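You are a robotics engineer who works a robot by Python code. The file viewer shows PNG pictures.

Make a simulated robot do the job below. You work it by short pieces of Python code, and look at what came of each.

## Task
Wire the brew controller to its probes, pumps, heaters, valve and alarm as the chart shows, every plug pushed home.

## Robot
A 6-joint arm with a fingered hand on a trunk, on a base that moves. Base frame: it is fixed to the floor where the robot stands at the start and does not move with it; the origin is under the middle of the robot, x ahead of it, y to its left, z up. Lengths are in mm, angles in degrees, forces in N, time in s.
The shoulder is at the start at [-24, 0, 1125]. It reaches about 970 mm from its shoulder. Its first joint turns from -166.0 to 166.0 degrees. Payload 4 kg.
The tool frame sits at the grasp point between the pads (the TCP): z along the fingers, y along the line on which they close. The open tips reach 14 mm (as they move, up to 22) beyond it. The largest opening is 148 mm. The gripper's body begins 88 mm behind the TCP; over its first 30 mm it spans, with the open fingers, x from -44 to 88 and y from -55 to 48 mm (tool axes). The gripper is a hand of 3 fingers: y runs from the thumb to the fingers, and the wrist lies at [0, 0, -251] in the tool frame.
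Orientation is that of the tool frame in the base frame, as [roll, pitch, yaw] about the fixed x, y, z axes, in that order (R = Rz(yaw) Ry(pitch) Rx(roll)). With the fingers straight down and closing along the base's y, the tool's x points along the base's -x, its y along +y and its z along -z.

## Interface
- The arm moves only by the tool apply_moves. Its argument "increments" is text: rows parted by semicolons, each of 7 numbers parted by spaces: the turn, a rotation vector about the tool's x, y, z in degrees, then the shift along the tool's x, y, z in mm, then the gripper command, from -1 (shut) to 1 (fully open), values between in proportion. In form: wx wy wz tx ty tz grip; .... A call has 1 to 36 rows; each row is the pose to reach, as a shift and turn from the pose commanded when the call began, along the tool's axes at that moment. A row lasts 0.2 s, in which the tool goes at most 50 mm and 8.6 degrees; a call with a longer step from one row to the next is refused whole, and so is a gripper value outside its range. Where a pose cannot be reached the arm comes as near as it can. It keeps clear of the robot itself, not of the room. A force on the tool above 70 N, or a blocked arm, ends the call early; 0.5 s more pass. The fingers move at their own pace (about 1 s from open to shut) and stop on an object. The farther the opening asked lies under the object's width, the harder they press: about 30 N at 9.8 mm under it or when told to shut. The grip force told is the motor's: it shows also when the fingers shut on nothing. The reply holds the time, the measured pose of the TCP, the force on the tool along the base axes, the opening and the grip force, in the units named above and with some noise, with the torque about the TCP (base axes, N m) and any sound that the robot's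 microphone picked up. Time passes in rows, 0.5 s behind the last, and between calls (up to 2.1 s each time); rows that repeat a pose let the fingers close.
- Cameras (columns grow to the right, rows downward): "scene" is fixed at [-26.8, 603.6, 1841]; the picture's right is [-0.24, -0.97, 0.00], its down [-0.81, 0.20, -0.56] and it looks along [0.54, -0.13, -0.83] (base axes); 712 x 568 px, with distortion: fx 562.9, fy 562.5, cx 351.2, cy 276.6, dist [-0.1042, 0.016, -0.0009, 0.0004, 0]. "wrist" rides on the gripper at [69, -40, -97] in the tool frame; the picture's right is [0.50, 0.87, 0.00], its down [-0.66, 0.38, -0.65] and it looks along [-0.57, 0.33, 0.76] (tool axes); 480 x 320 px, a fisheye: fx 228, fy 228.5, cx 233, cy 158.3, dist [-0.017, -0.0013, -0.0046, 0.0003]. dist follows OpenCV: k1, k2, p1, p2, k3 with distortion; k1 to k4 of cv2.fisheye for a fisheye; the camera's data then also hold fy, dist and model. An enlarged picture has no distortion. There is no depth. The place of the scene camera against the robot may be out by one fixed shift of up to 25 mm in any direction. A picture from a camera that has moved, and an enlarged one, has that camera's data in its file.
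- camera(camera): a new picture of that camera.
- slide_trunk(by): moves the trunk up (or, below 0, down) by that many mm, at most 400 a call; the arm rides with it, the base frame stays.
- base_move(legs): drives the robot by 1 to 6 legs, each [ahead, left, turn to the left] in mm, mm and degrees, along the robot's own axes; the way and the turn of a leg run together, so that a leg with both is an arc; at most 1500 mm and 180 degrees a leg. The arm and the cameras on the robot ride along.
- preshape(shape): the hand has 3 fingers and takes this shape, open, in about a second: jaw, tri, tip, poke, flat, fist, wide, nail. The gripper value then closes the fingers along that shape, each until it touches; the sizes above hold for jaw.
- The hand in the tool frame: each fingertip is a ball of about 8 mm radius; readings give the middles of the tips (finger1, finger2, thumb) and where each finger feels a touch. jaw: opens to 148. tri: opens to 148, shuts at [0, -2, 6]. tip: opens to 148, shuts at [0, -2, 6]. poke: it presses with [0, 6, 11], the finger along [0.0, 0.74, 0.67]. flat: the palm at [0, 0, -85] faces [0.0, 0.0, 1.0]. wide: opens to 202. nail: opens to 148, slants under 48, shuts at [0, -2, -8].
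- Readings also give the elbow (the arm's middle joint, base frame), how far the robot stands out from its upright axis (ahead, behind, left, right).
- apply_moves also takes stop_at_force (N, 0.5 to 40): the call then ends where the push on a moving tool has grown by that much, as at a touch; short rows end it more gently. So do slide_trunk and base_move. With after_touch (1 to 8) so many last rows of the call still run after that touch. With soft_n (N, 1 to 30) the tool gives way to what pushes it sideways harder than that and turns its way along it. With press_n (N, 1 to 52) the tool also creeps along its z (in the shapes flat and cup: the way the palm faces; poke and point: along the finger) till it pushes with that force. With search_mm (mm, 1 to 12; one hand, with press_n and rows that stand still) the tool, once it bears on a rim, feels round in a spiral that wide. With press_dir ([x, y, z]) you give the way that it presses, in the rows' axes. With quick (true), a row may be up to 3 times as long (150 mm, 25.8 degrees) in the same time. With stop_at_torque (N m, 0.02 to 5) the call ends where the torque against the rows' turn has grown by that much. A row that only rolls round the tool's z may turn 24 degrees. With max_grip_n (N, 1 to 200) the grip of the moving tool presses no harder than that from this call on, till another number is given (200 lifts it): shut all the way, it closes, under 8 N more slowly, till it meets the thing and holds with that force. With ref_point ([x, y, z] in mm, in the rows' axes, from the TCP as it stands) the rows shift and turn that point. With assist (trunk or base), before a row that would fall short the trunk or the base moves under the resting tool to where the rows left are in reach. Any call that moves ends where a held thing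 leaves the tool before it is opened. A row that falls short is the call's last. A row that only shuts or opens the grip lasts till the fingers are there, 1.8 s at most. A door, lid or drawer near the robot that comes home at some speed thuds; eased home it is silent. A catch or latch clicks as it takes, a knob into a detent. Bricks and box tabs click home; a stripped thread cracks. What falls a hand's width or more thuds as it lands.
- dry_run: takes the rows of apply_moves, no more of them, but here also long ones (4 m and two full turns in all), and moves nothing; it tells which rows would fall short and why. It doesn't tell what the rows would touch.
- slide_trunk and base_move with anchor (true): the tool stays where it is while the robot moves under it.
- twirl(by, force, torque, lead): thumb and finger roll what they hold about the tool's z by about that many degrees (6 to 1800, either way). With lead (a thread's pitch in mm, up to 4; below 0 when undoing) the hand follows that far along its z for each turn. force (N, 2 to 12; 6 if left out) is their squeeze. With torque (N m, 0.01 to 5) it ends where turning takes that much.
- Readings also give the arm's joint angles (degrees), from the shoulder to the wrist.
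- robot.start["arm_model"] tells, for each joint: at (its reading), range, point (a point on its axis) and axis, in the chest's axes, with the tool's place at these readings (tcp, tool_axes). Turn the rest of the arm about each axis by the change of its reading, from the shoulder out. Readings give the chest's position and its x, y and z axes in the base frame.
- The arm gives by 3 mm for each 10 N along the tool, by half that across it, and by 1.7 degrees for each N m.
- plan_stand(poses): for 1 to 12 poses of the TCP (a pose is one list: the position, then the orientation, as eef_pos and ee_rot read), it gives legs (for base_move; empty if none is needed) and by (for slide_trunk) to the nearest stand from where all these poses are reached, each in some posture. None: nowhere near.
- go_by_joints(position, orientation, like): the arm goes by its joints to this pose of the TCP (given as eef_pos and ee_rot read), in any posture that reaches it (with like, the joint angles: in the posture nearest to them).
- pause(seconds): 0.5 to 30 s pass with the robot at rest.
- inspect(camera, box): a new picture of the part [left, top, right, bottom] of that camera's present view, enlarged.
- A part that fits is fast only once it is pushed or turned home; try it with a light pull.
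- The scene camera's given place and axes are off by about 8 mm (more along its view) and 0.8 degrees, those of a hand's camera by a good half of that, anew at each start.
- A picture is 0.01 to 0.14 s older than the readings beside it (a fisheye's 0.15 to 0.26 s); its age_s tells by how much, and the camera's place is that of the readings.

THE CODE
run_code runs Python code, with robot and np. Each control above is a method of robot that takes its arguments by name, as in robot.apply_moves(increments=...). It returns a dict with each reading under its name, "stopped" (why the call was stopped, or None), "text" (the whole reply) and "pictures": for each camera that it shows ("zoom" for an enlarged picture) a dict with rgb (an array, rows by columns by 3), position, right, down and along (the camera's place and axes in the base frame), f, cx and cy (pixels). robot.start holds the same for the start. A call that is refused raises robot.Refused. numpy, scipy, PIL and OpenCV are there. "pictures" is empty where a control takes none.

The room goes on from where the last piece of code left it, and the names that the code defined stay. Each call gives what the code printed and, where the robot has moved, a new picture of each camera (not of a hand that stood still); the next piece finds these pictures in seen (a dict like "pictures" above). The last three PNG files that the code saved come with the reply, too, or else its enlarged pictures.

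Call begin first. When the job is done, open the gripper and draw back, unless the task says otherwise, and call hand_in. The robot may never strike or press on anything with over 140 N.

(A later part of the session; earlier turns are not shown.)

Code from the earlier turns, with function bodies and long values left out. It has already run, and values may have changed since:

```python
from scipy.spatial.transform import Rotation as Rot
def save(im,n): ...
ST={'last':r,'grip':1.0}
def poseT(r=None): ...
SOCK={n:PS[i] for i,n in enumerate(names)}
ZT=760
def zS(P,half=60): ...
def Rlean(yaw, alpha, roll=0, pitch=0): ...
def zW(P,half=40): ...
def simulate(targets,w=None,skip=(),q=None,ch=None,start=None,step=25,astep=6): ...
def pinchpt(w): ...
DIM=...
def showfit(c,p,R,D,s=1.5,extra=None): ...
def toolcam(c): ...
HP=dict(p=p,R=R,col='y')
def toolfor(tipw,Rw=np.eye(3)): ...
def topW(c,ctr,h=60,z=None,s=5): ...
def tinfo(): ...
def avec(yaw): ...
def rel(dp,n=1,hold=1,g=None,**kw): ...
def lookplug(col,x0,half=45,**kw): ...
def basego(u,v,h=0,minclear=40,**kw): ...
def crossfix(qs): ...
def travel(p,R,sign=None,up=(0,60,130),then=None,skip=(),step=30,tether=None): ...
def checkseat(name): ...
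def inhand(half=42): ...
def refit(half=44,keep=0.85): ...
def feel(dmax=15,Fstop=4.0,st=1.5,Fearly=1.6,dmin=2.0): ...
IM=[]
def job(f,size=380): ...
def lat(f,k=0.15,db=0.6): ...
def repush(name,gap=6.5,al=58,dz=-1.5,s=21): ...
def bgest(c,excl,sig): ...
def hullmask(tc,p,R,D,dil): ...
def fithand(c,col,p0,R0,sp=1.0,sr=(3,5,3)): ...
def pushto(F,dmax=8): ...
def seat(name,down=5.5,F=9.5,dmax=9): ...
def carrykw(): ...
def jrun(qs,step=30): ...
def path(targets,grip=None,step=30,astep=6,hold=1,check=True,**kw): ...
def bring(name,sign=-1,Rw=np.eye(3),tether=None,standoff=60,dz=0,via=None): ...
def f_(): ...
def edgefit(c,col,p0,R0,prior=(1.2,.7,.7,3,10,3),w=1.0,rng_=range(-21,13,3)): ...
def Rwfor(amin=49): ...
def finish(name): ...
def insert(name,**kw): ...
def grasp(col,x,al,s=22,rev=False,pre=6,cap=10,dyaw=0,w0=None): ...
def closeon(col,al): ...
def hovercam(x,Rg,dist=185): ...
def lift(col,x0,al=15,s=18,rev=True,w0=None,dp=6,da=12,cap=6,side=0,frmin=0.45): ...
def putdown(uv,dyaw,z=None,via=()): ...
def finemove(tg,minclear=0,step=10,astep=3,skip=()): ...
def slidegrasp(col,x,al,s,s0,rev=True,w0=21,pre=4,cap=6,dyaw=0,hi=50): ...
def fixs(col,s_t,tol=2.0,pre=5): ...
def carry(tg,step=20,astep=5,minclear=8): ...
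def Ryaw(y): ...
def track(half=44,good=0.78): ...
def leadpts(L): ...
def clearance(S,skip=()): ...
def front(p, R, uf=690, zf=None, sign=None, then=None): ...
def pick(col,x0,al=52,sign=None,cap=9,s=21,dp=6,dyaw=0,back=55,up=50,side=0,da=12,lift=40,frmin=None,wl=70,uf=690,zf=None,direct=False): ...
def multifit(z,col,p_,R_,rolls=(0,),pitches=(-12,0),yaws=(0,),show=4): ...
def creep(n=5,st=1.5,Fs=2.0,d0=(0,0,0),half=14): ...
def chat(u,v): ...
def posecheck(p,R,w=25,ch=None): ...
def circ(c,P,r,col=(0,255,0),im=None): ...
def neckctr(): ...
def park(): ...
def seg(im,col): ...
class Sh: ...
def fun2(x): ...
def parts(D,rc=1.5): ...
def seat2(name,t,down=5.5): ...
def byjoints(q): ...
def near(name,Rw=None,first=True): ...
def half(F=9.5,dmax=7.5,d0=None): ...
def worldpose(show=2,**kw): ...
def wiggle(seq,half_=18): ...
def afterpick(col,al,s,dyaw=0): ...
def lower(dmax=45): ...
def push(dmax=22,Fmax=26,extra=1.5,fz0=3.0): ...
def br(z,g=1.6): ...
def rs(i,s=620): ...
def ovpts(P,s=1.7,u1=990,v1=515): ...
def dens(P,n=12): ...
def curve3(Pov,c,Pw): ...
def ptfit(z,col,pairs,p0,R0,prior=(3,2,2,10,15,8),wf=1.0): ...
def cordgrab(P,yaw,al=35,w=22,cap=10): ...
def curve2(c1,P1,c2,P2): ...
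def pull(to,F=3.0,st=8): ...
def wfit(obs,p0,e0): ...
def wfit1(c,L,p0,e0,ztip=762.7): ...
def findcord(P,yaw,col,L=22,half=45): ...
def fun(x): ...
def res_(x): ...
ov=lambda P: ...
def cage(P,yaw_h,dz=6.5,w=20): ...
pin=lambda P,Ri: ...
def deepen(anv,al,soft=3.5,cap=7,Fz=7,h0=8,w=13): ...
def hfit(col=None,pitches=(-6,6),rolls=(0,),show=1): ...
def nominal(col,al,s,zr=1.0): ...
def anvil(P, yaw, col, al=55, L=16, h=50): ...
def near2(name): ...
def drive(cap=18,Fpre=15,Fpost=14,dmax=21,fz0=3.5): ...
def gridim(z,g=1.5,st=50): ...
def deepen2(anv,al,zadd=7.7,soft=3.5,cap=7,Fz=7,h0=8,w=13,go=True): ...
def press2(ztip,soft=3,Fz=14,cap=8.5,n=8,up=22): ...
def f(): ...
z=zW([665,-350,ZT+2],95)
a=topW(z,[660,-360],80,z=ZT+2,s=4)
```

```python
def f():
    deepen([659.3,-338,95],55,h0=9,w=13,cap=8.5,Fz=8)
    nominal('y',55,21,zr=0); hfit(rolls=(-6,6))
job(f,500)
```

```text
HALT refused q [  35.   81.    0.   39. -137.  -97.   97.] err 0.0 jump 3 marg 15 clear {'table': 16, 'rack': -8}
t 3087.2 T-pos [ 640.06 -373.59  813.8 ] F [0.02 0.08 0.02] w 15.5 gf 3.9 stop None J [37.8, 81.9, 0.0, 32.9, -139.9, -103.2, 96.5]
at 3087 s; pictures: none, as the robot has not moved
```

```python
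def f():
    for yw in (85,80,76,72):
        Rg=Rlean(yw,55); P=np.r_[659.3,-336,ZT+8]; s=simulate([(P-Rg@pinchpt(13),Rg)]); print(yw,s['clear'].get('rack'))
        if s['clear'].get('rack',99)>6: break
    deepen([659.3,-336,yw],55,h0=9,w=13,cap=8.5,Fz=8)
    nominal('y',55,21,zr=0); hfit(rolls=(-6,6))
job(f,500)
```

```text
85 -7.439694721654519
80 -2.767276011284025
76 0.71059347713242
72 2.810418482630311
   z 782.4 F [ 0.29  0.17 -0.3 ] tipz [789.3 772.1 773.5] r [11.4 14.8 15.3] w 15.4 gf 3.4 [(1, [-4.9, 1.6, 0.9], np.float64(773.1)), (2, [7.2, -1.7, -0.1], np.float64(773.4))]
   z 777.1 F [-3.1   0.72  8.08] tipz [783.5 769.9 769. ] r [10.6 14.4 12. ] w 13.2 gf 4.0 [(1, [-4.9, 0.7, 0.2], np.float64(770.2)), (2, [5.6, -1.8, -0.4], np.float64(768.6))]
   z 795.7 F [-0.19 -0.02 -0.3 ] tipz [800.1 789.4 787.6] r [ 6.5 13.4 11.8] w 10.2 gf 5.6 [(0, [4.2, 2.3, -9.1], np.float64(791.1)), (1, [-4.5, 0.7, -0.7], np.float64(788.6)), (2, [4.5, -0.9, 0.4], np.float64(788.0))]
(-6, 6, 0) [ 0.6 -0.9  0.2 -2.5  0.5  0.9] 0.675 lean 62 [[-18.9, 0.0, 13.8], [-20.2, -11.7, 1.0], [-21.5, 11.3, 2.4]]
(-6, -6, 0) [ 0.8 -0.6  0.3 -4.9 12.1  2.8] 0.653 lean 61 [[-18.6, -0.7, 13.6], [-19.9, -11.8, 0.3], [-21.2, 11.1, 2.6]]
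  world yaw,pitch(+down),roll [73.3  6.5 -8.4]
t 3099.0 T-pos [ 658.9  -335.54  795.7 ] F [-0.19 -0.02 -0.3 ] w 10.2 gf 5.6 stop None J [38.3, 68.2, 0.0, 68.6, -123.0, -76.5, 94.2]
at 3099 s; pictures: scene, wrist, a.png
```

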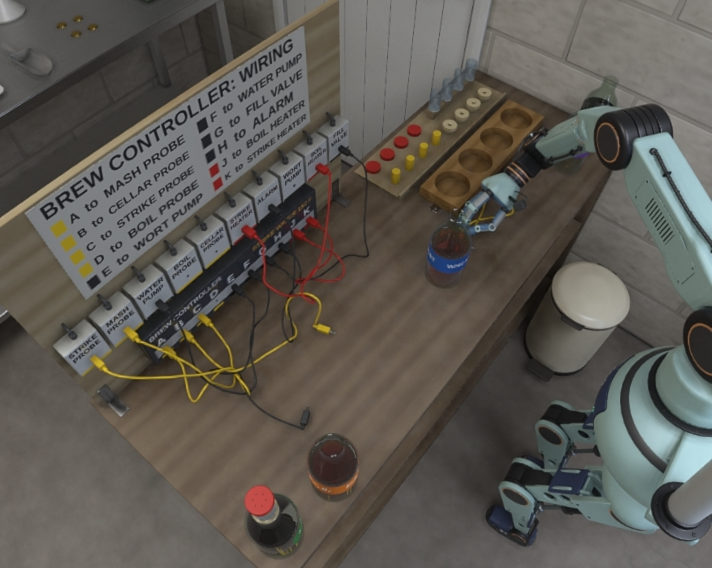

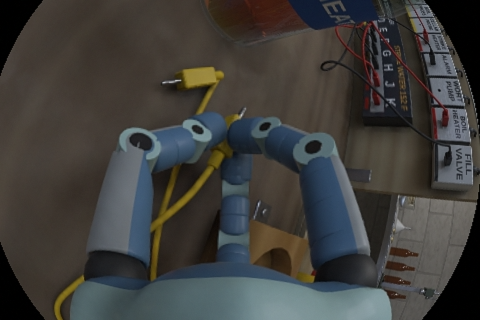

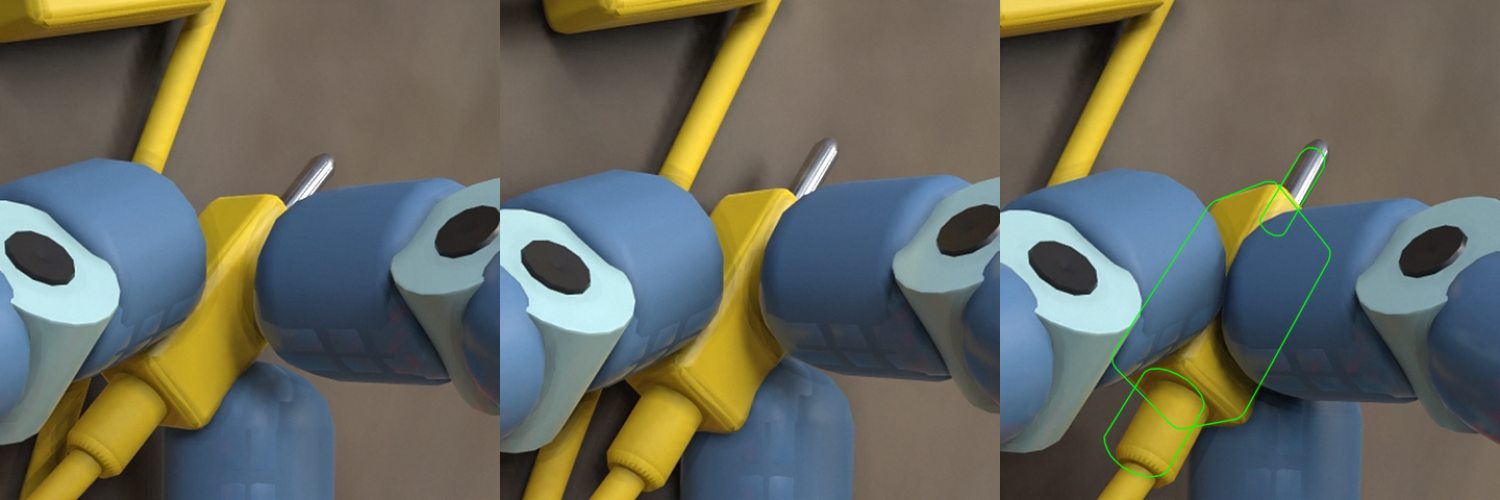

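```python
def f():
    carry([pin((610,-335,815),Rlean(62,55)),pin((560,-290,825),Rlean(55,55)),pin((545,-200,830),Rlean(50,55)),pin((560,-110,830),Rlean(45,55))],step=16,astep=4); tinfo()
job(f,500)
```

```text
q [ 20.  44.   0. 136. -61. -61.  54.] err 0.0 jump 7 marg 11 clear {'wheat': 29, 'table': 26, 'rack': 23}
cable force [-0.18  0.03 -0.06] 10.4
   z 841.1 F [-0.18  0.03 -0.06] tipz [845.7 834.8 833.1] r [ 7.9 13.4 13. ] w 10.4 gf 3.9 [(1, [-4.0, 3.9, -1.1], np.float64(833.7)), (2, [5.4, -5.7, -1.0], np.float64(832.1))]
t 3112.2 T-pos [ 559.77 -111.53  841.1 ] F [-0.18  0.03 -0.06] w 10.4 gf 3.9 stop None J [19.6, 43.5, 0.0, 136.2, -61.0, -60.2, 54.1]
at 3112 s; pictures: scene, wrist
```

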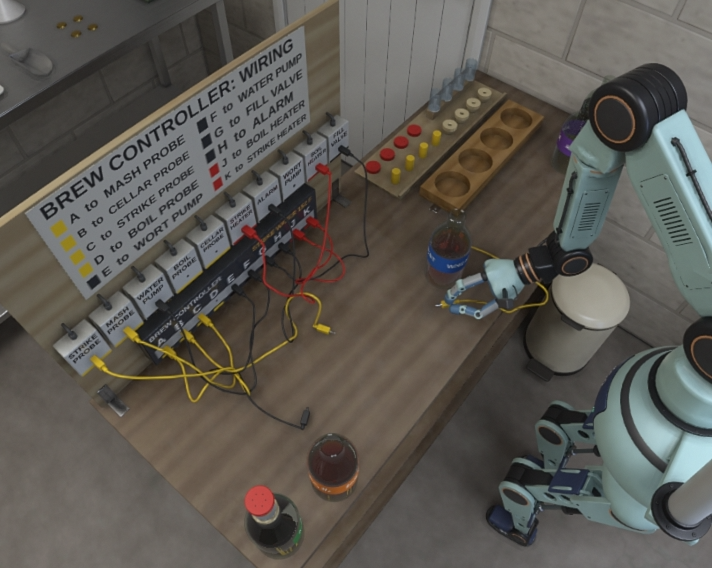

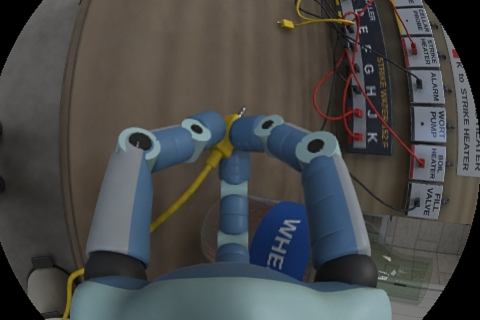

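```python
def f():
    carry([pin((620,-60,825),Rlean(38,55)),pin((660,10,820),Rlean(30,55))],step=14,astep=4); tinfo()
    IM.append(br(zS([570,-260,765],110),1.3))
job(f,700)
```

```text
q [ -8.  46.   0. 126. -21. -55.  59.] err 0.0 jump 4 marg 11 clear {'wheat': 28}
cable force [-0.08  0.15 -0.16] 11.4
   z 830.8 F [-0.08  0.15 -0.16] tipz [835.4 824.9 822.9] r [ 7.9 13.5 13. ] w 11.4 gf 3.7 [(1, [-2.8, 4.2, -0.3], np.float64(824.6)), (2, [4.4, -5.0, 0.4], np.float64(823.3))]
t 3119.6 T-pos [660.64  12.27 830.8 ] F [-0.08  0.15 -0.16] w 11.4 gf 3.7 stop None J [-8.1, 45.8, 0.0, 126.2, -21.0, -54.2, 59.4]
at 3120 s; pictures: scene, wrist, a.png
```

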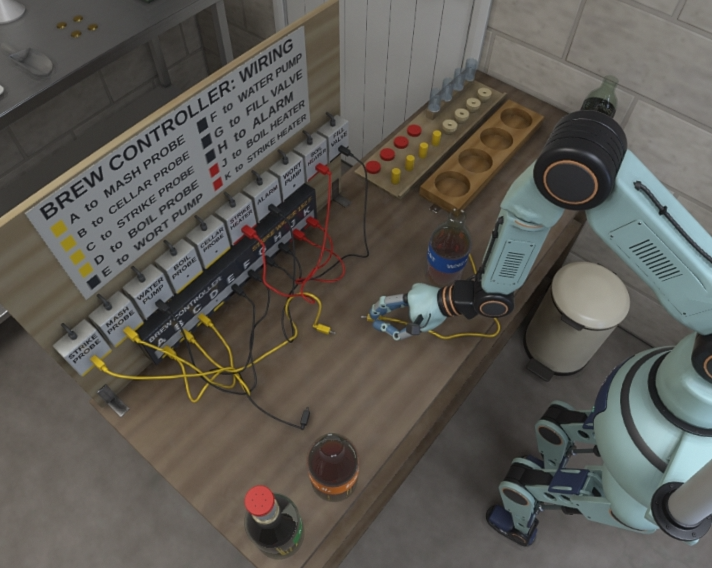

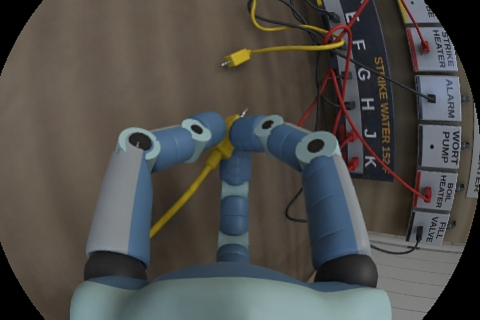

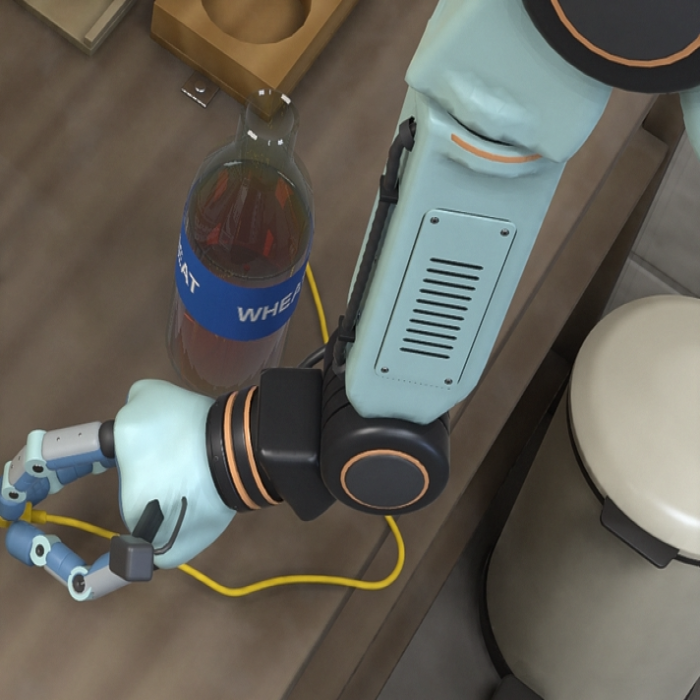

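```python
def f():
    carry([pin((685,52,812),Rlean(15,55))],step=14,astep=4)
    x,fr,im=lookplug('y',ST['xa'],dp=8,da=15); IM.append(im); ST['xa']=x
    hfit(pitches=(-5,3),rolls=(-4,6))
job(f,500)
```

```text
q [-21.  48.   0. 121.   8. -52.  56.] err 0.0 jump 7 marg 22 clear {}
cable force [-0.6   0.17 -0.08] 11.4
wrist fit [ 743.85   74.49 -162.52] 0.33 0.99 112
(-4, -5, 0) [ 0.3 -0.9  0.   4.2  2.8  2.2] 0.716 lean 60 [[-16.6, 1.2, 14.1], [-20.7, -11.0, 0.3], [-21.0, 12.2, 2.7]]
(6, -5, 0) [ 0.3 -0.8  0.6  0.8  4.5  0.9] 0.696 lean 61 [[-16.9, 2.7, 13.4], [-20.5, -11.1, 1.1], [-21.1, 12.2, 0.8]]
  world yaw,pitch(+down),roll [18.2  4.7 -8.2]
t 3123.0 T-pos [683.78  49.7  820.9 ] F [-0.29 -0.23  0.15] w 11.4 gf 3.8 stop None J [-20.5, 48.4, 0.0, 120.7, 8.1, -51.7, 56.0]
at 3123 s; pictures: scene, wrist, a.png
```

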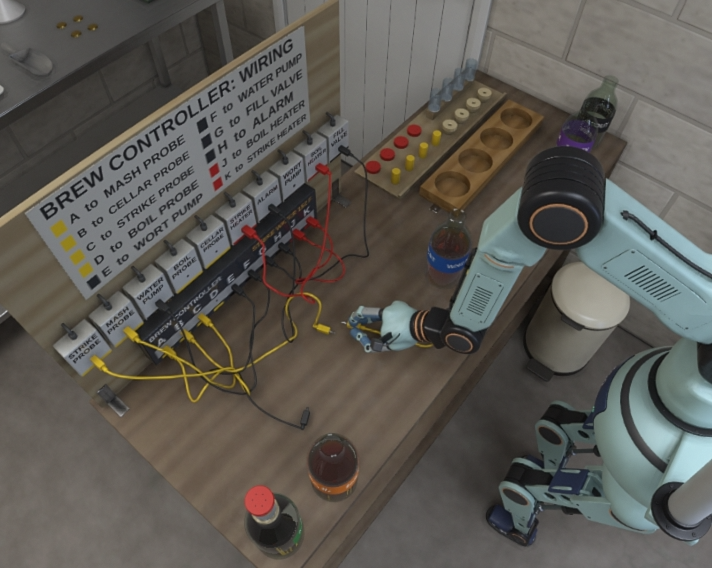

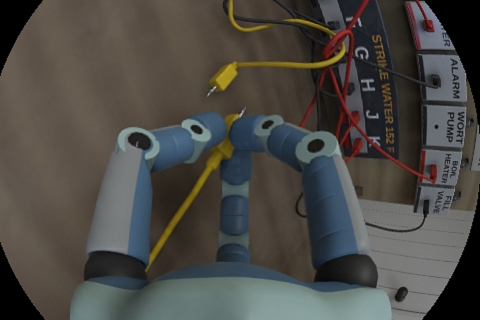

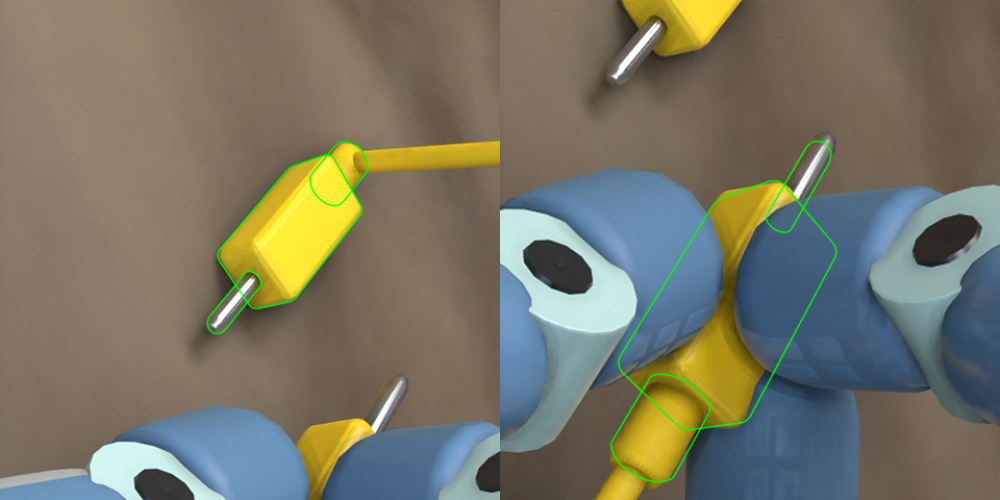

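```python
xa=ST['xa']; ST['A']=np.r_[xa[:2]-avec(xa[2])[:2]*11,xa[2]+180]; print(ST['A'])
def f():
    deepen2(ST['A'],55,h0=11,w=13,go='hover'); tinfo()
    rel([0,0,-4],n=2,hold=3,max_grip_n=4.5); tinfo()
    press2(777.5,Fz=11,n=9)
    nominal('y',55,21,zr=0); hfit(rolls=(-6,6))
job(f,500)
```

```text
[754.34  77.8   17.48]
   z 798.4 F [ 0.11  0.22 -0.13] tipz [803.  792.1 790.6] r [ 7.9 14.4 11.7] w 11.4 gf 3.7 [(1, [-3.5, 5.2, -0.5], np.float64(791.6)), (2, [1.9, -4.8, 1.0], np.float64(791.6))]
   z 793.9 F [ 0.07 -0.28 -0.48] tipz [797.8 787.9 784.2] r [ 7.9 13.2 13.3] w 10.9 gf 2.9 [(1, [-1.3, 3.8, -0.7], np.float64(787.2)), (2, [2.9, -5.9, 1.4], np.float64(785.6))]
   z 793.2 F [ 0.15 -0.   -0.4 ] tipz [799.  787.2 783.5] r [ 9.6 13.2 13.3] w 10.9 gf 2.8 [(1, [-1.2, 4.2, -0.9], np.float64(786.3)), (2, [3.1, -5.1, 2.3], np.float64(785.8))]
   z 789.6 F [ 0.01  0.16 -0.18] tipz [795.4 783.6 779.9] r [ 9.6 13.2 13.3] w 11.0 gf 3.1 [(1, [-1.6, 4.4, -1.2], np.float64(782.4)), (2, [2.9, -4.7, 2.6], np.float64(782.5))]
   z 789.1 F [0.09 0.5  1.42] tipz [794.9 782.3 780.9] r [ 9.6 14.1 11.8] w 11.0 gf 2.6 [(1, [-3.8, 4.8, 0.3], np.float64(782.7)), (2, [3.8, -2.9, -3.1], np.float64(777.9))]
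   z 788.6 F [-0.36  0.99  4.12] tipz [794.4 781.9 780.4] r [ 9.6 14.1 11.8] w 10.9 gf 3.5 [(1, [-2.7, 3.9, 0.9], np.float64(782.7)), (2, [2.7, -2.3, -4.7], np.float64(775.7))]
   z 787.6 F [-0.44  1.57  5.71] tipz [793.4 780.1 780.3] r [ 9.6 15.1 10.8] w 10.9 gf 3.1 [(1, [-2.1, 3.7, 0.3], np.float64(780.3)), (2, [4.0, -1.9, -4.8], np.float64(775.5))]
   z 787.2 F [-0.55  1.21  6.42] tipz [793.  781.2 780.5] r [ 9.6 15.3  9.4] w 11.0 gf 3.0 [(1, [-2.5, 4.8, 0.5], np.float64(781.7)), (2, [3.0, -1.8, -5.9], np.float64(774.7))]
   z 788.1 F [0.58 2.63 9.94] tipz [793.9 782.1 782. ] r [ 9.6 16.   9.2] w 10.8 gf 3.6 [(1, [-2.0, 5.0, 0.4], np.float64(782.5)), (2, [4.7, -2.2, -6.5], np.float64(775.4))]
   z 787.8 F [-2.37  2.27 12.38] tipz [792.2 781.8 782.1] r [ 8.2 16.   9.2] w 10.2 gf 2.8 [(1, [-2.0, 4.1, 0.5], np.float64(782.3)), (2, [4.4, -1.9, -7.4], np.float64(774.8))]
   z 787.8 F [-2.34  2.38 12.82] tipz [791.1 782.6 782.1] r [ 6.1 14.5  9.2] w 10.4 gf 8.6 [(0, [5.1, -0.5, -5.2], np.float64(785.9)), (1, [-1.5, 3.3, 0.0], np.float64(782.6)), (2, [4.1, -2.1, -4.7], np.float64(777.5))]
   z 803.2 F [-0.25 -0.07 -0.18] tipz [806.5 796.9 794.5] r [ 6.1 13.4 12.9] w 10.0 gf 3.7 [(1, [-1.5, 6.2, 0.2], np.float64(797.1)), (2, [2.7, -4.5, 0.6], np.float64(795.1))]
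(-6, 6, 0) [ 1.2 -1.   0.  -2.3  2.7  1. ] 0.673 lean 64 [[-18.7, -1.0, 12.9], [-20.3, -11.6, 1.3], [-21.6, 12.6, 2.2]]
(6, 6, 0) [ 0.6 -1.3  0.3 -3.9 -0.8  4. ] 0.642 lean 60 [[-17.5, 1.1, 12.7], [-20.4, -11.3, 3.3], [-20.5, 12.8, -0.1]]
  world yaw,pitch(+down),roll [17.8  8.7 -8.5]
t 3138.0 T-pos [752.93  75.3  803.2 ] F [-0.25 -0.07 -0.18] w 10.0 gf 3.7 stop None J [-19.6, 53.8, 0.0, 105.5, 5.7, -41.7, 54.9]
at 3138 s; pictures: scene, wrist, a.png
```

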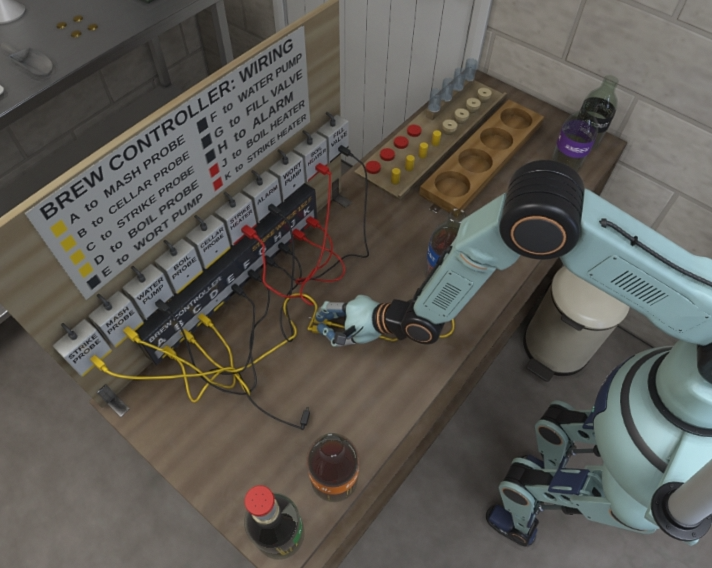

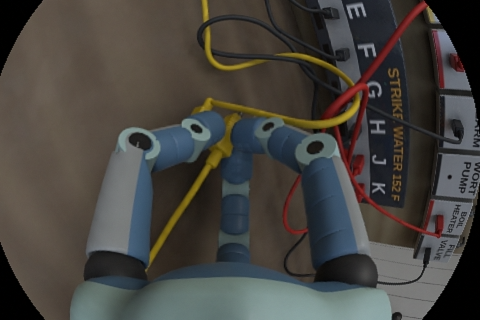

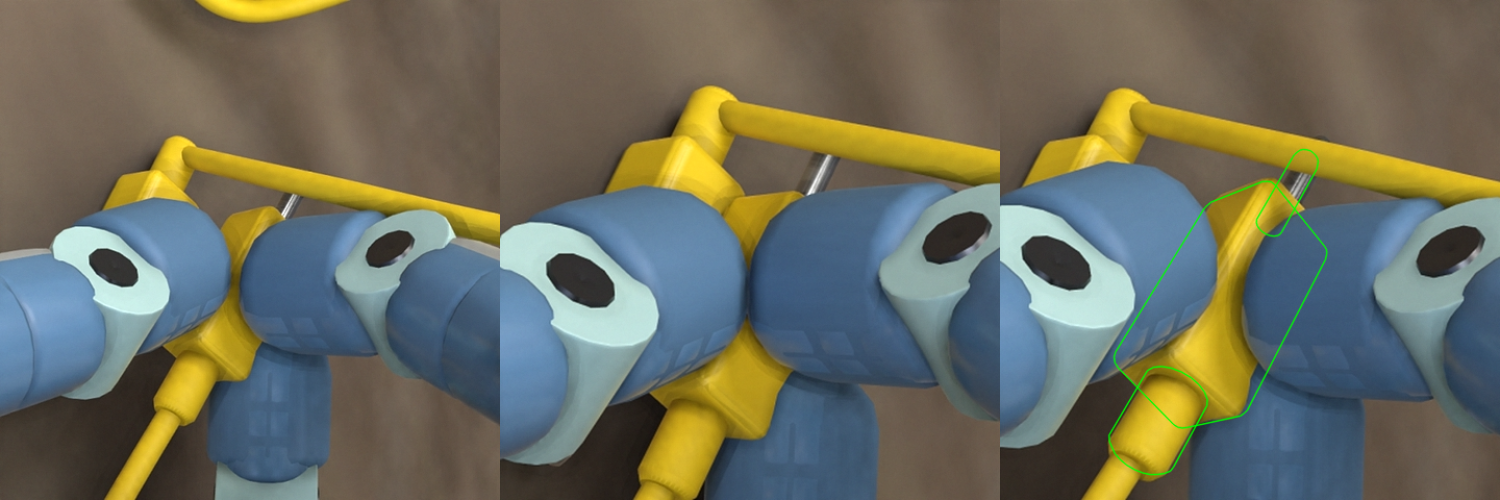

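```python
def f():
    a=avec(17.5); rel(-a*45,n=5,hold=1); rel([-15,10,8],n=3,hold=3); tinfo()
    ST['z']=inhand(44); save(gridim(ST['z'],1.5),'s1'); IM.append(br(zS(poseT()[0],16),1.4))
job(f,560)
```

```text
z 811.6 F [-0.33  0.23  0.06] tipz [814.9 805.3 802.9] r [ 6.1 13.4 12.9] w 9.9 gf 4.4 [(1, [-2.1, 5.7, -0.0], np.float64(805.3)), (2, [2.3, -6.2, 1.7], np.float64(804.6))]
t 3140.9 T-pos [694.86  73.56 811.6 ] F [-0.33  0.23  0.06] w 9.9 gf 4.4 stop None J [-22.0, 50.5, 0.0, 116.6, 7.8, -49.5, 55.3]
at 3141 s; pictures: scene, wrist, s1.png, a.png
```

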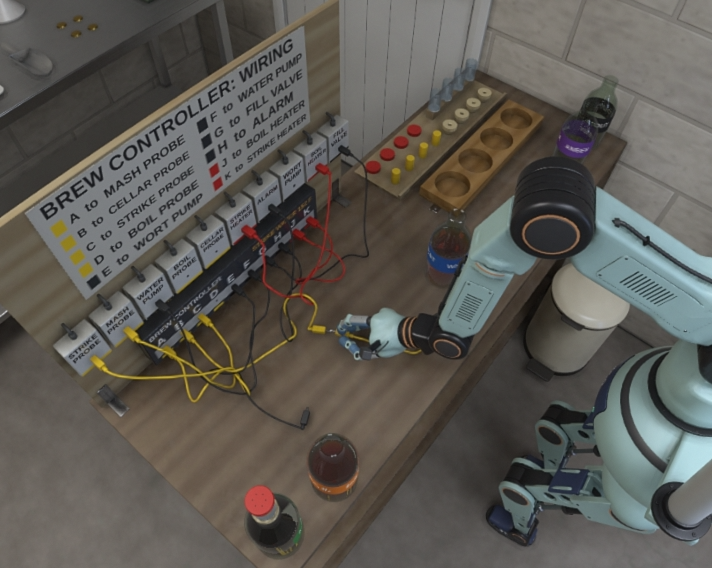

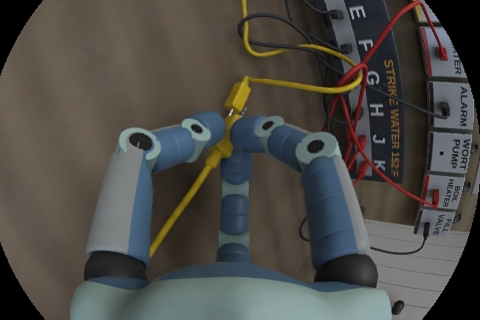

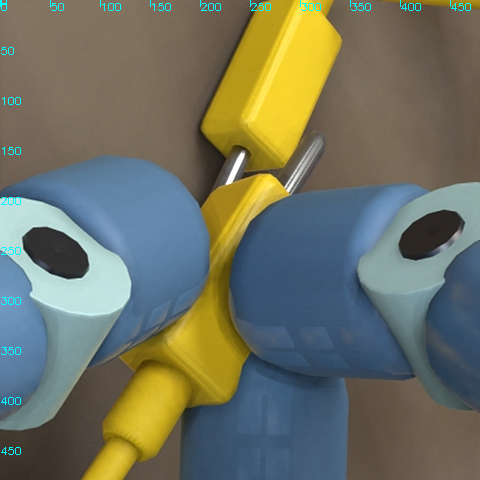

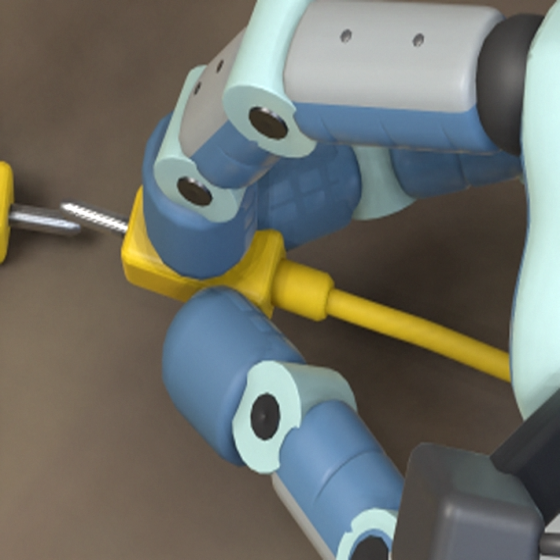

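```python
z=ST['z']
pairs=[((-27.7,6.2,5.7),(160,335)),((-27.7,-6.2,5.7),(228,403)),((-0.3,6.2,5.7),(268,174)),((-0.3,6.2,-5.7),(213,192)),((13.5,0,0),(318,139)),((-37.6,0,0),(127,438))]
for W,H in ((13,12),(12,13),(12.8,10.8),(10.8,12.8)):
    prs=[((P[0],np.sign(P[1])*(W/2-.3),np.sign(P[2])*(H/2-.3)),uv) for P,uv in pairs]
    p,R=ptfit(z,'y',prs,HP['p'],HP['R'],prior=(3,2,2,15,15,8)); print(W,H,Rot.from_matrix(poseT()[1]@R).as_euler('ZYX',degrees=True).round(1))
    IM.append(showfit(toolcam(z),p,R,dict(DIM['y'],W=W,H=H),s=1))
save(np.hstack(IM[-4:]),'a')
```

```text
ptfit [-0.5  0.   0.3 -2.7 -6.5  0.1] [-0.2 -0.5  0.6  0.4  0.3 -1.6 -0.1 -0.6 -0.3  1.  -0.8  0.7 -0.2  0.   0.2 -0.2 -0.4  0.   1. ] lean 57 [[-17.0, -1.5, 12.1], [-19.9, -11.6, 0.3], [-21.1, 12.6, 2.5]]
13 12 [ 18.9   2.4 -11.2]
ptfit [-0.5  0.1  0.1 -4.5 -7.1  0.4] [ 0.2  0.1  0.1 -0.6  0.8 -1.5 -0.2  0.3 -0.4  0.4 -1.1  0.8 -0.2  0.1  0.  -0.3 -0.5  0.1  0.8] lean 57 [[-16.9, -2.0, 12.2], [-20.1, -11.7, 0.1], [-21.0, 12.4, 3.1]]
12 13 [ 19.5   1.8 -12.9]
ptfit [-0.7  0.2  0.8 -1.8 -5.6  0. ] [-0.2 -0.4  0.1  0.3 -0.1 -1.2  0.6 -0.8 -0.5  1.  -0.3  0.6 -0.2  0.1  0.4 -0.1 -0.4  0.   0.7] lean 58 [[-17.0, -1.5, 11.7], [-19.8, -11.7, -0.0], [-21.0, 12.5, 1.8]]
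12.8 10.8 [ 18.7   3.2 -10.3]
ptfit [-0.6  0.3  0.3 -5.1 -6.9  0.8] [ 0.8  0.9 -0.8 -1.7  1.  -1.   0.3  0.9 -0.8 -0.1 -0.9  0.8 -0.2  0.2  0.2 -0.3 -0.5  0.1  0.4] lean 57 [[-16.9, -2.3, 12.0], [-20.1, -11.8, -0.3], [-20.8, 12.2, 2.9]]
10.8 12.8 [ 19.8   2.1 -13.4]
at 3141 s; pictures: a.png
```

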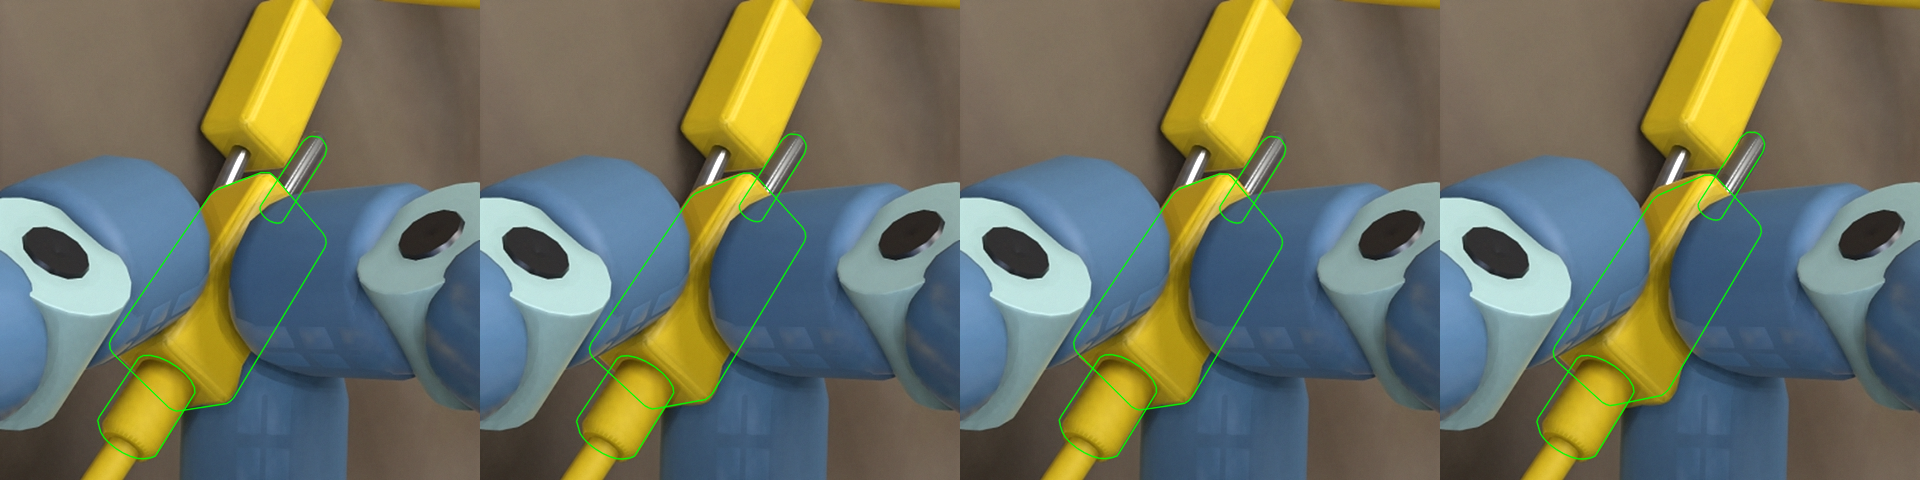

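```python
W,H=12.8,10.8
prs=[((P[0],np.sign(P[1])*(W/2-.3),np.sign(P[2])*(H/2-.3)),uv) for P,uv in pairs]
p,R=ptfit(z,'y',prs,HP['p'],HP['R'],prior=(3,2,2,15,15,8)); HP.update(p=p,R=R)
S=SOCK['D']
for bu,bv in ((150,-150),(150,-50),(170,50),(170,100)):
    print(bu,bv,posecheck(*toolfor(S),w=12,ch=chat(bu,bv)))
def f():
    carry([pin((700,90,835),Rlean(8,55))],step=14,astep=4)
    basego(160,40,anchor=True); tinfo()
job(f)
```

```text
ptfit [-0.7  0.2  0.8 -1.8 -5.6  0. ] [-0.2 -0.4  0.1  0.3 -0.1 -1.2  0.6 -0.8 -0.5  1.  -0.3  0.6 -0.2  0.1  0.4 -0.1 -0.4  0.   0.7] lean 58 [[-17.0, -1.5, 11.7], [-19.8, -11.7, -0.0], [-21.0, 12.5, 1.8]]
150 -150 [([-29, 71, 0, 54, 70, -24, 14], {'ctrl': 17, 'pC': 11, 'pE': 14}), ([-29, 71, 0, 54, -110, 24, -167], {'ctrl': 17, 'pC': 11, 'pE': 14})]
150 -50 [([-21, 64, 0, 70, 40, -24, 40], {'ctrl': 17, 'pC': 11, 'pE': 14}), ([-21, 64, 0, 70, -140, 24, -140], {'ctrl': 17, 'pC': 11, 'pE': 14})]
170 50 [([-12, 58, 0, 84, 16, -29, 61], {'ctrl': 17, 'pC': 11, 'pE': 14})]
170 100 [([-7, 57, 0, 86, 6, -29, 67], {'ctrl': 17, 'pC': 11, 'pE': 14})]
q [-28.  47.   0. 115.  26. -46.  50.] err 0.0 jump 6 marg 30 clear {}
cable force [ 0.02  0.07 -0.6 ] 9.9
base [157.65  40.15   0.8 ] None
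   z 844.4 F [-0.56 -0.08 -1.3 ] tipz [847.7 838.1 835.7] r [ 6.1 13.4 12.9] w 9.9 gf 3.4 [(1, [-0.5, 5.0, -0.7], np.float64(837.3)), (2, [2.0, -6.1, 1.3], np.float64(837.0))]
t 3147.7 T-pos [699.4   90.95 844.4 ] F [-0.56 -0.08 -1.3 ] w 9.9 gf 3.4 stop None J [-2.4, 43.3, 0.0, 127.7, -5.3, -53.6, 59.7]
at 3148 s; pictures: scene, wrist
```

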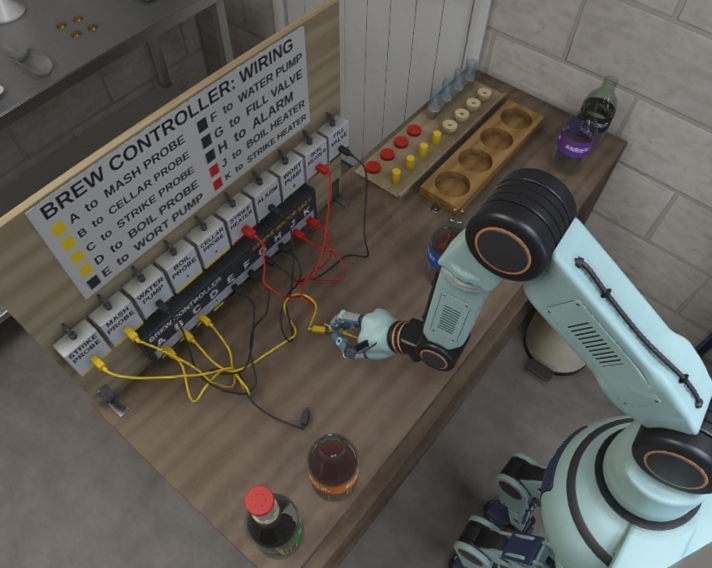

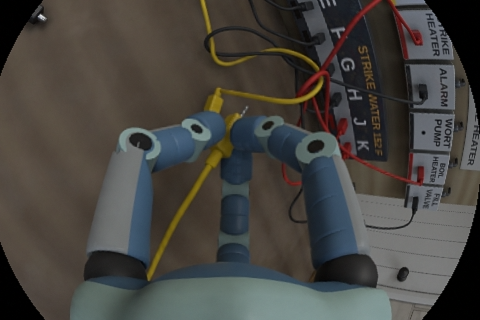

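```python
def f():
    S=SOCK['D']
    carry([toolfor([760,175,850]),toolfor([830,192,852])],step=13,astep=4); tinfo()
    IM.append(track()); IM.append(br(zW([900,194,815],90),1.4))
job(f,560)
```

```text
q [-16.  47.   0. 108.  16. -42.  64.] err 0.2 jump 3 marg 20 clear {}
cable force [-0.08 -0.22 -0.1 ] 10.0
   z 862.0 F [-0.08 -0.22 -0.1 ] tipz [865.4 853.6 855.5] r [ 6.1 13.4 12.9] w 10.0 gf 3.6 [(1, [-0.8, 5.4, 0.8], np.float64(854.3)), (2, [0.0, -5.4, 0.6], np.float64(856.1))]
track [ 0.  -0.1 -0.1  0.4 -3.5  1.5] 0.72 0.76 taken lean 55
t 3155.7 T-pos [792.49 190.28 862.  ] F [-0.26  0.07 -0.52] w 10.0 gf 4.1 stop None J [-15.5, 47.1, 0.0, 108.7, 15.8, -42.3, 64.4]
at 3156 s; pictures: scene, wrist, a.png
```

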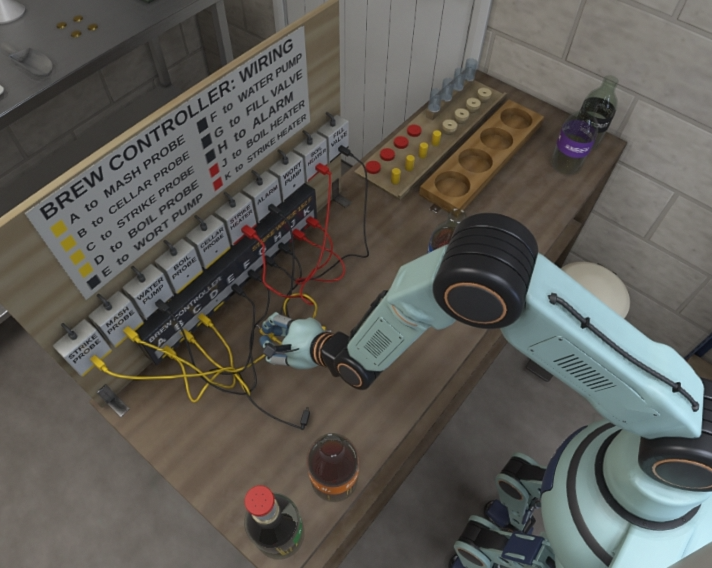

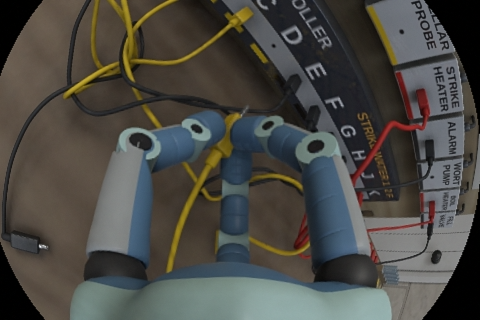

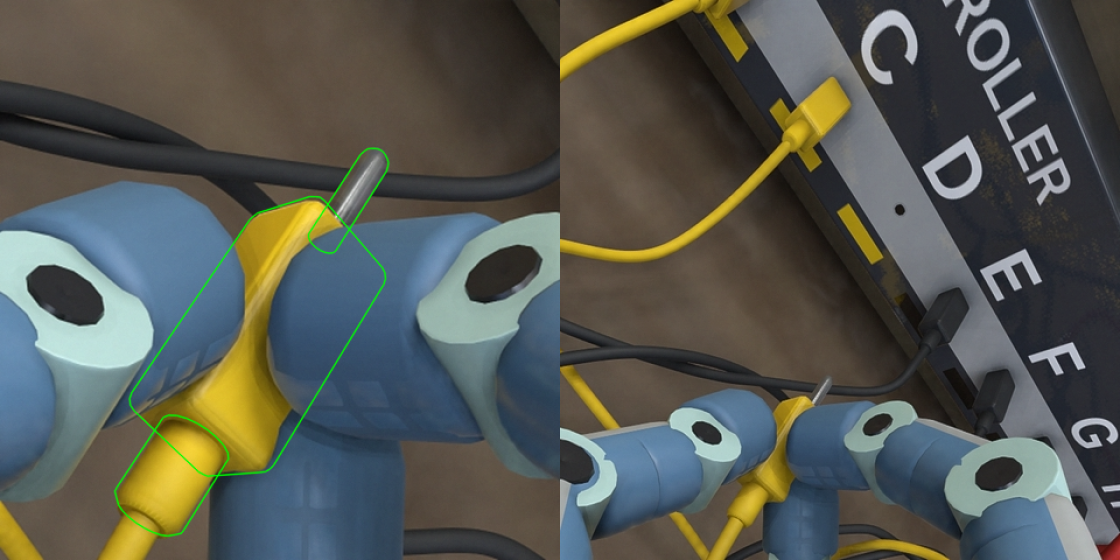

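```python
def f():
    S=SOCK['D']
    carry([toolfor(S-[45,0,-9])],step=13,astep=4,minclear=3); tinfo()
    near2('D')
job(f,560)
```

```text
q [-14.  53.   0.  90.  23. -28.  56.] err 0.0 jump 3 marg 41 clear {}
cable force [ 0.25 -0.37  0.04] 9.8
   z 844.4 F [ 0.25 -0.37  0.04] tipz [847.5 836.3 837.6] r [ 6.1 13.  12.9] w 9.8 gf 3.8 [(1, [0.1, 4.6, -0.4], np.float64(835.8)), (2, [0.6, -5.8, -0.1], np.float64(837.5))]
track [ 0.2 -0.3 -0.  -0.5 -0.9  0.7] 0.8 0.89 taken lean 54
lean in hand 54, nose up 0
J [-13.5  57.4   0.   80.8  28.8 -21.8  50.3]
track [-0.1 -0.1 -0.2  0.  -0.8  0.3] 0.8 0.81 kept lean 53
hole [949.   192.57 826.04] size [4.75 4.5 ] tip [936.49 194.01 831.24] tip-hole [-12.51   1.44   5.2 ]
hole [949.   193.44 827.63] size [4.75 4.5 ] tip [943.65 192.85 825.74] tip-hole [-5.35 -0.59 -1.89]
hole [949.   193.16 827.15] size [4.75 4.5 ] tip [944.91 192.52 826.44] tip-hole [-4.09 -0.64 -0.71]
   z 835.0 F [-0.29 -0.1   0.22] tipz [837.9 826.2 828.3] r [ 6.1 12.5 12.9] w 9.6 gf 4.4 [(1, [0.5, 3.4, 1.6], np.float64(827.7)), (2, [0.4, -6.5, -0.6], np.float64(827.8))]
[-0.2 -0.1 -0.1]
t 3166.0 T-pos [908.29 193.15 835.  ] F [-0.29 -0.1   0.22] w 9.6 gf 4.4 stop None J [-13.2, 58.6, 0.0, 78.7, 29.2, -21.0, 49.7]
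at 3166 s; pictures: scene, wrist, a.png
```

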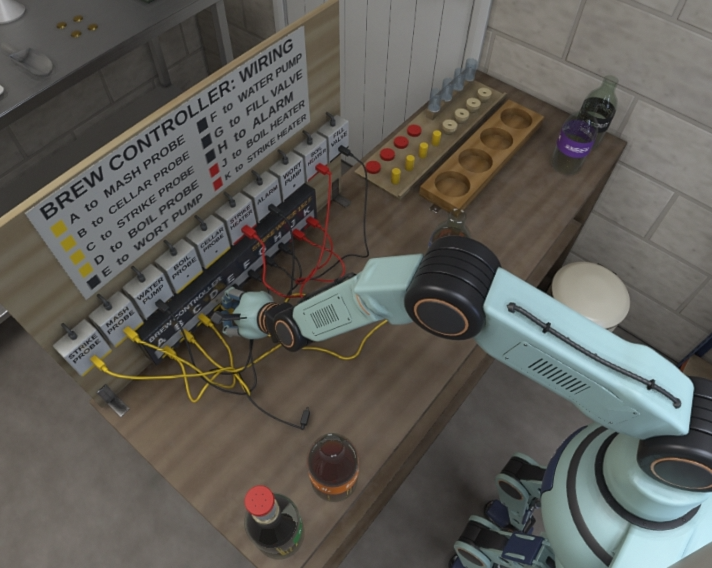

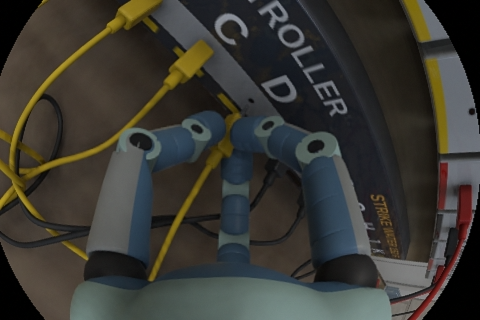

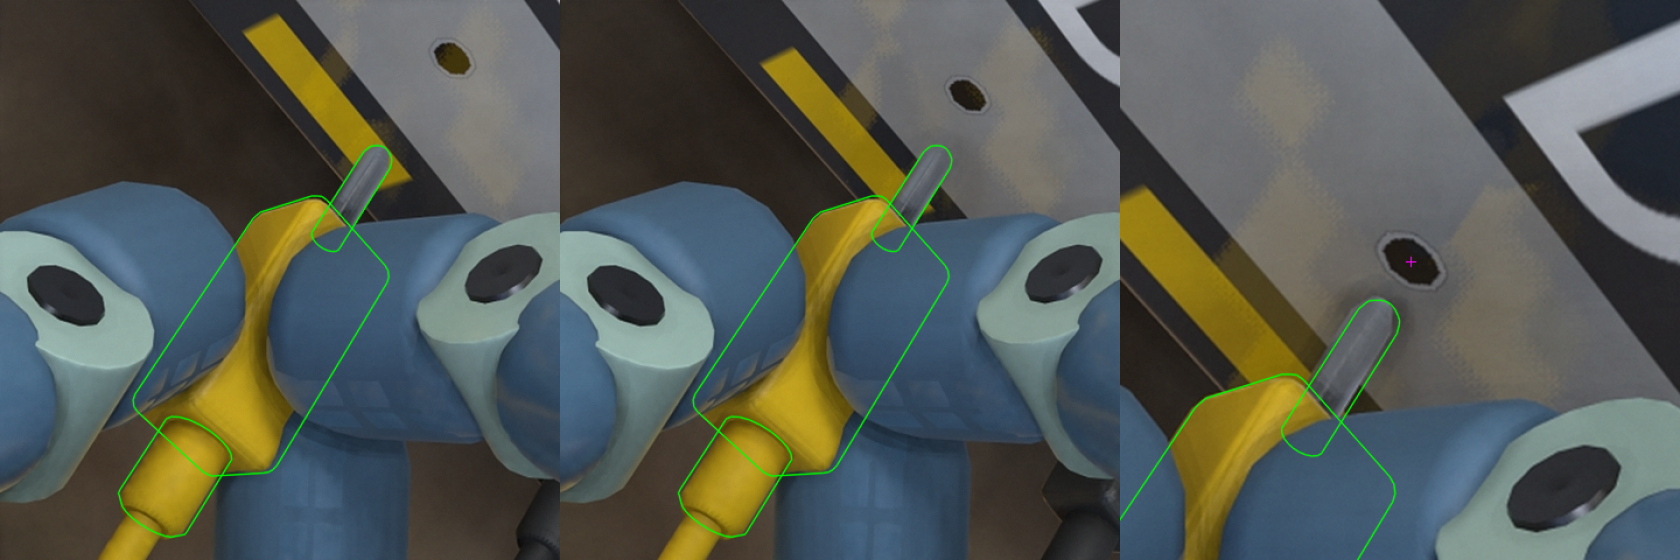

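```python
def f():
    creep(6,st=1.4,d0=(0,0.4,0.6),Fs=2.0); tinfo()
job(f,400)
```

```text
[946.7 192.2 828.8] [-0.4 -0.3  0.6]
   [949.5 192.5 829.2] [-0.5 -0.1  0.4]
   [949.8 191.8 828.5] [-0.4 -0.2 -0.2]
   [950.5 192.6 827.9] [-0.9 -0.2  0.7]
   [951.3 192.7 828.5] [-0.9 -0.1  0.8]
   [952.4 192.6 829. ] [-2.6 -0.3  0.8]
   z 837.6 F [-2.28 -0.15  0.23] tipz [841.  830.  831.1] r [ 6.  13.4 11.4] w 9.9 gf 8.5 [(0, [5.5, -4.3, -7.2], np.float64(833.8)), (1, [1.0, 4.7, 1.2], np.float64(831.2)), (2, [0.6, -5.0, -0.9], np.float64(830.2))]
t 3172.5 T-pos [915.77 193.25 837.6 ] F [-2.28 -0.15  0.23] w 9.9 gf 8.5 stop None J [-13.1, 59.4, 0.0, 76.4, 31.1, -19.6, 47.7]
at 3173 s; pictures: scene, wrist, a.png
```

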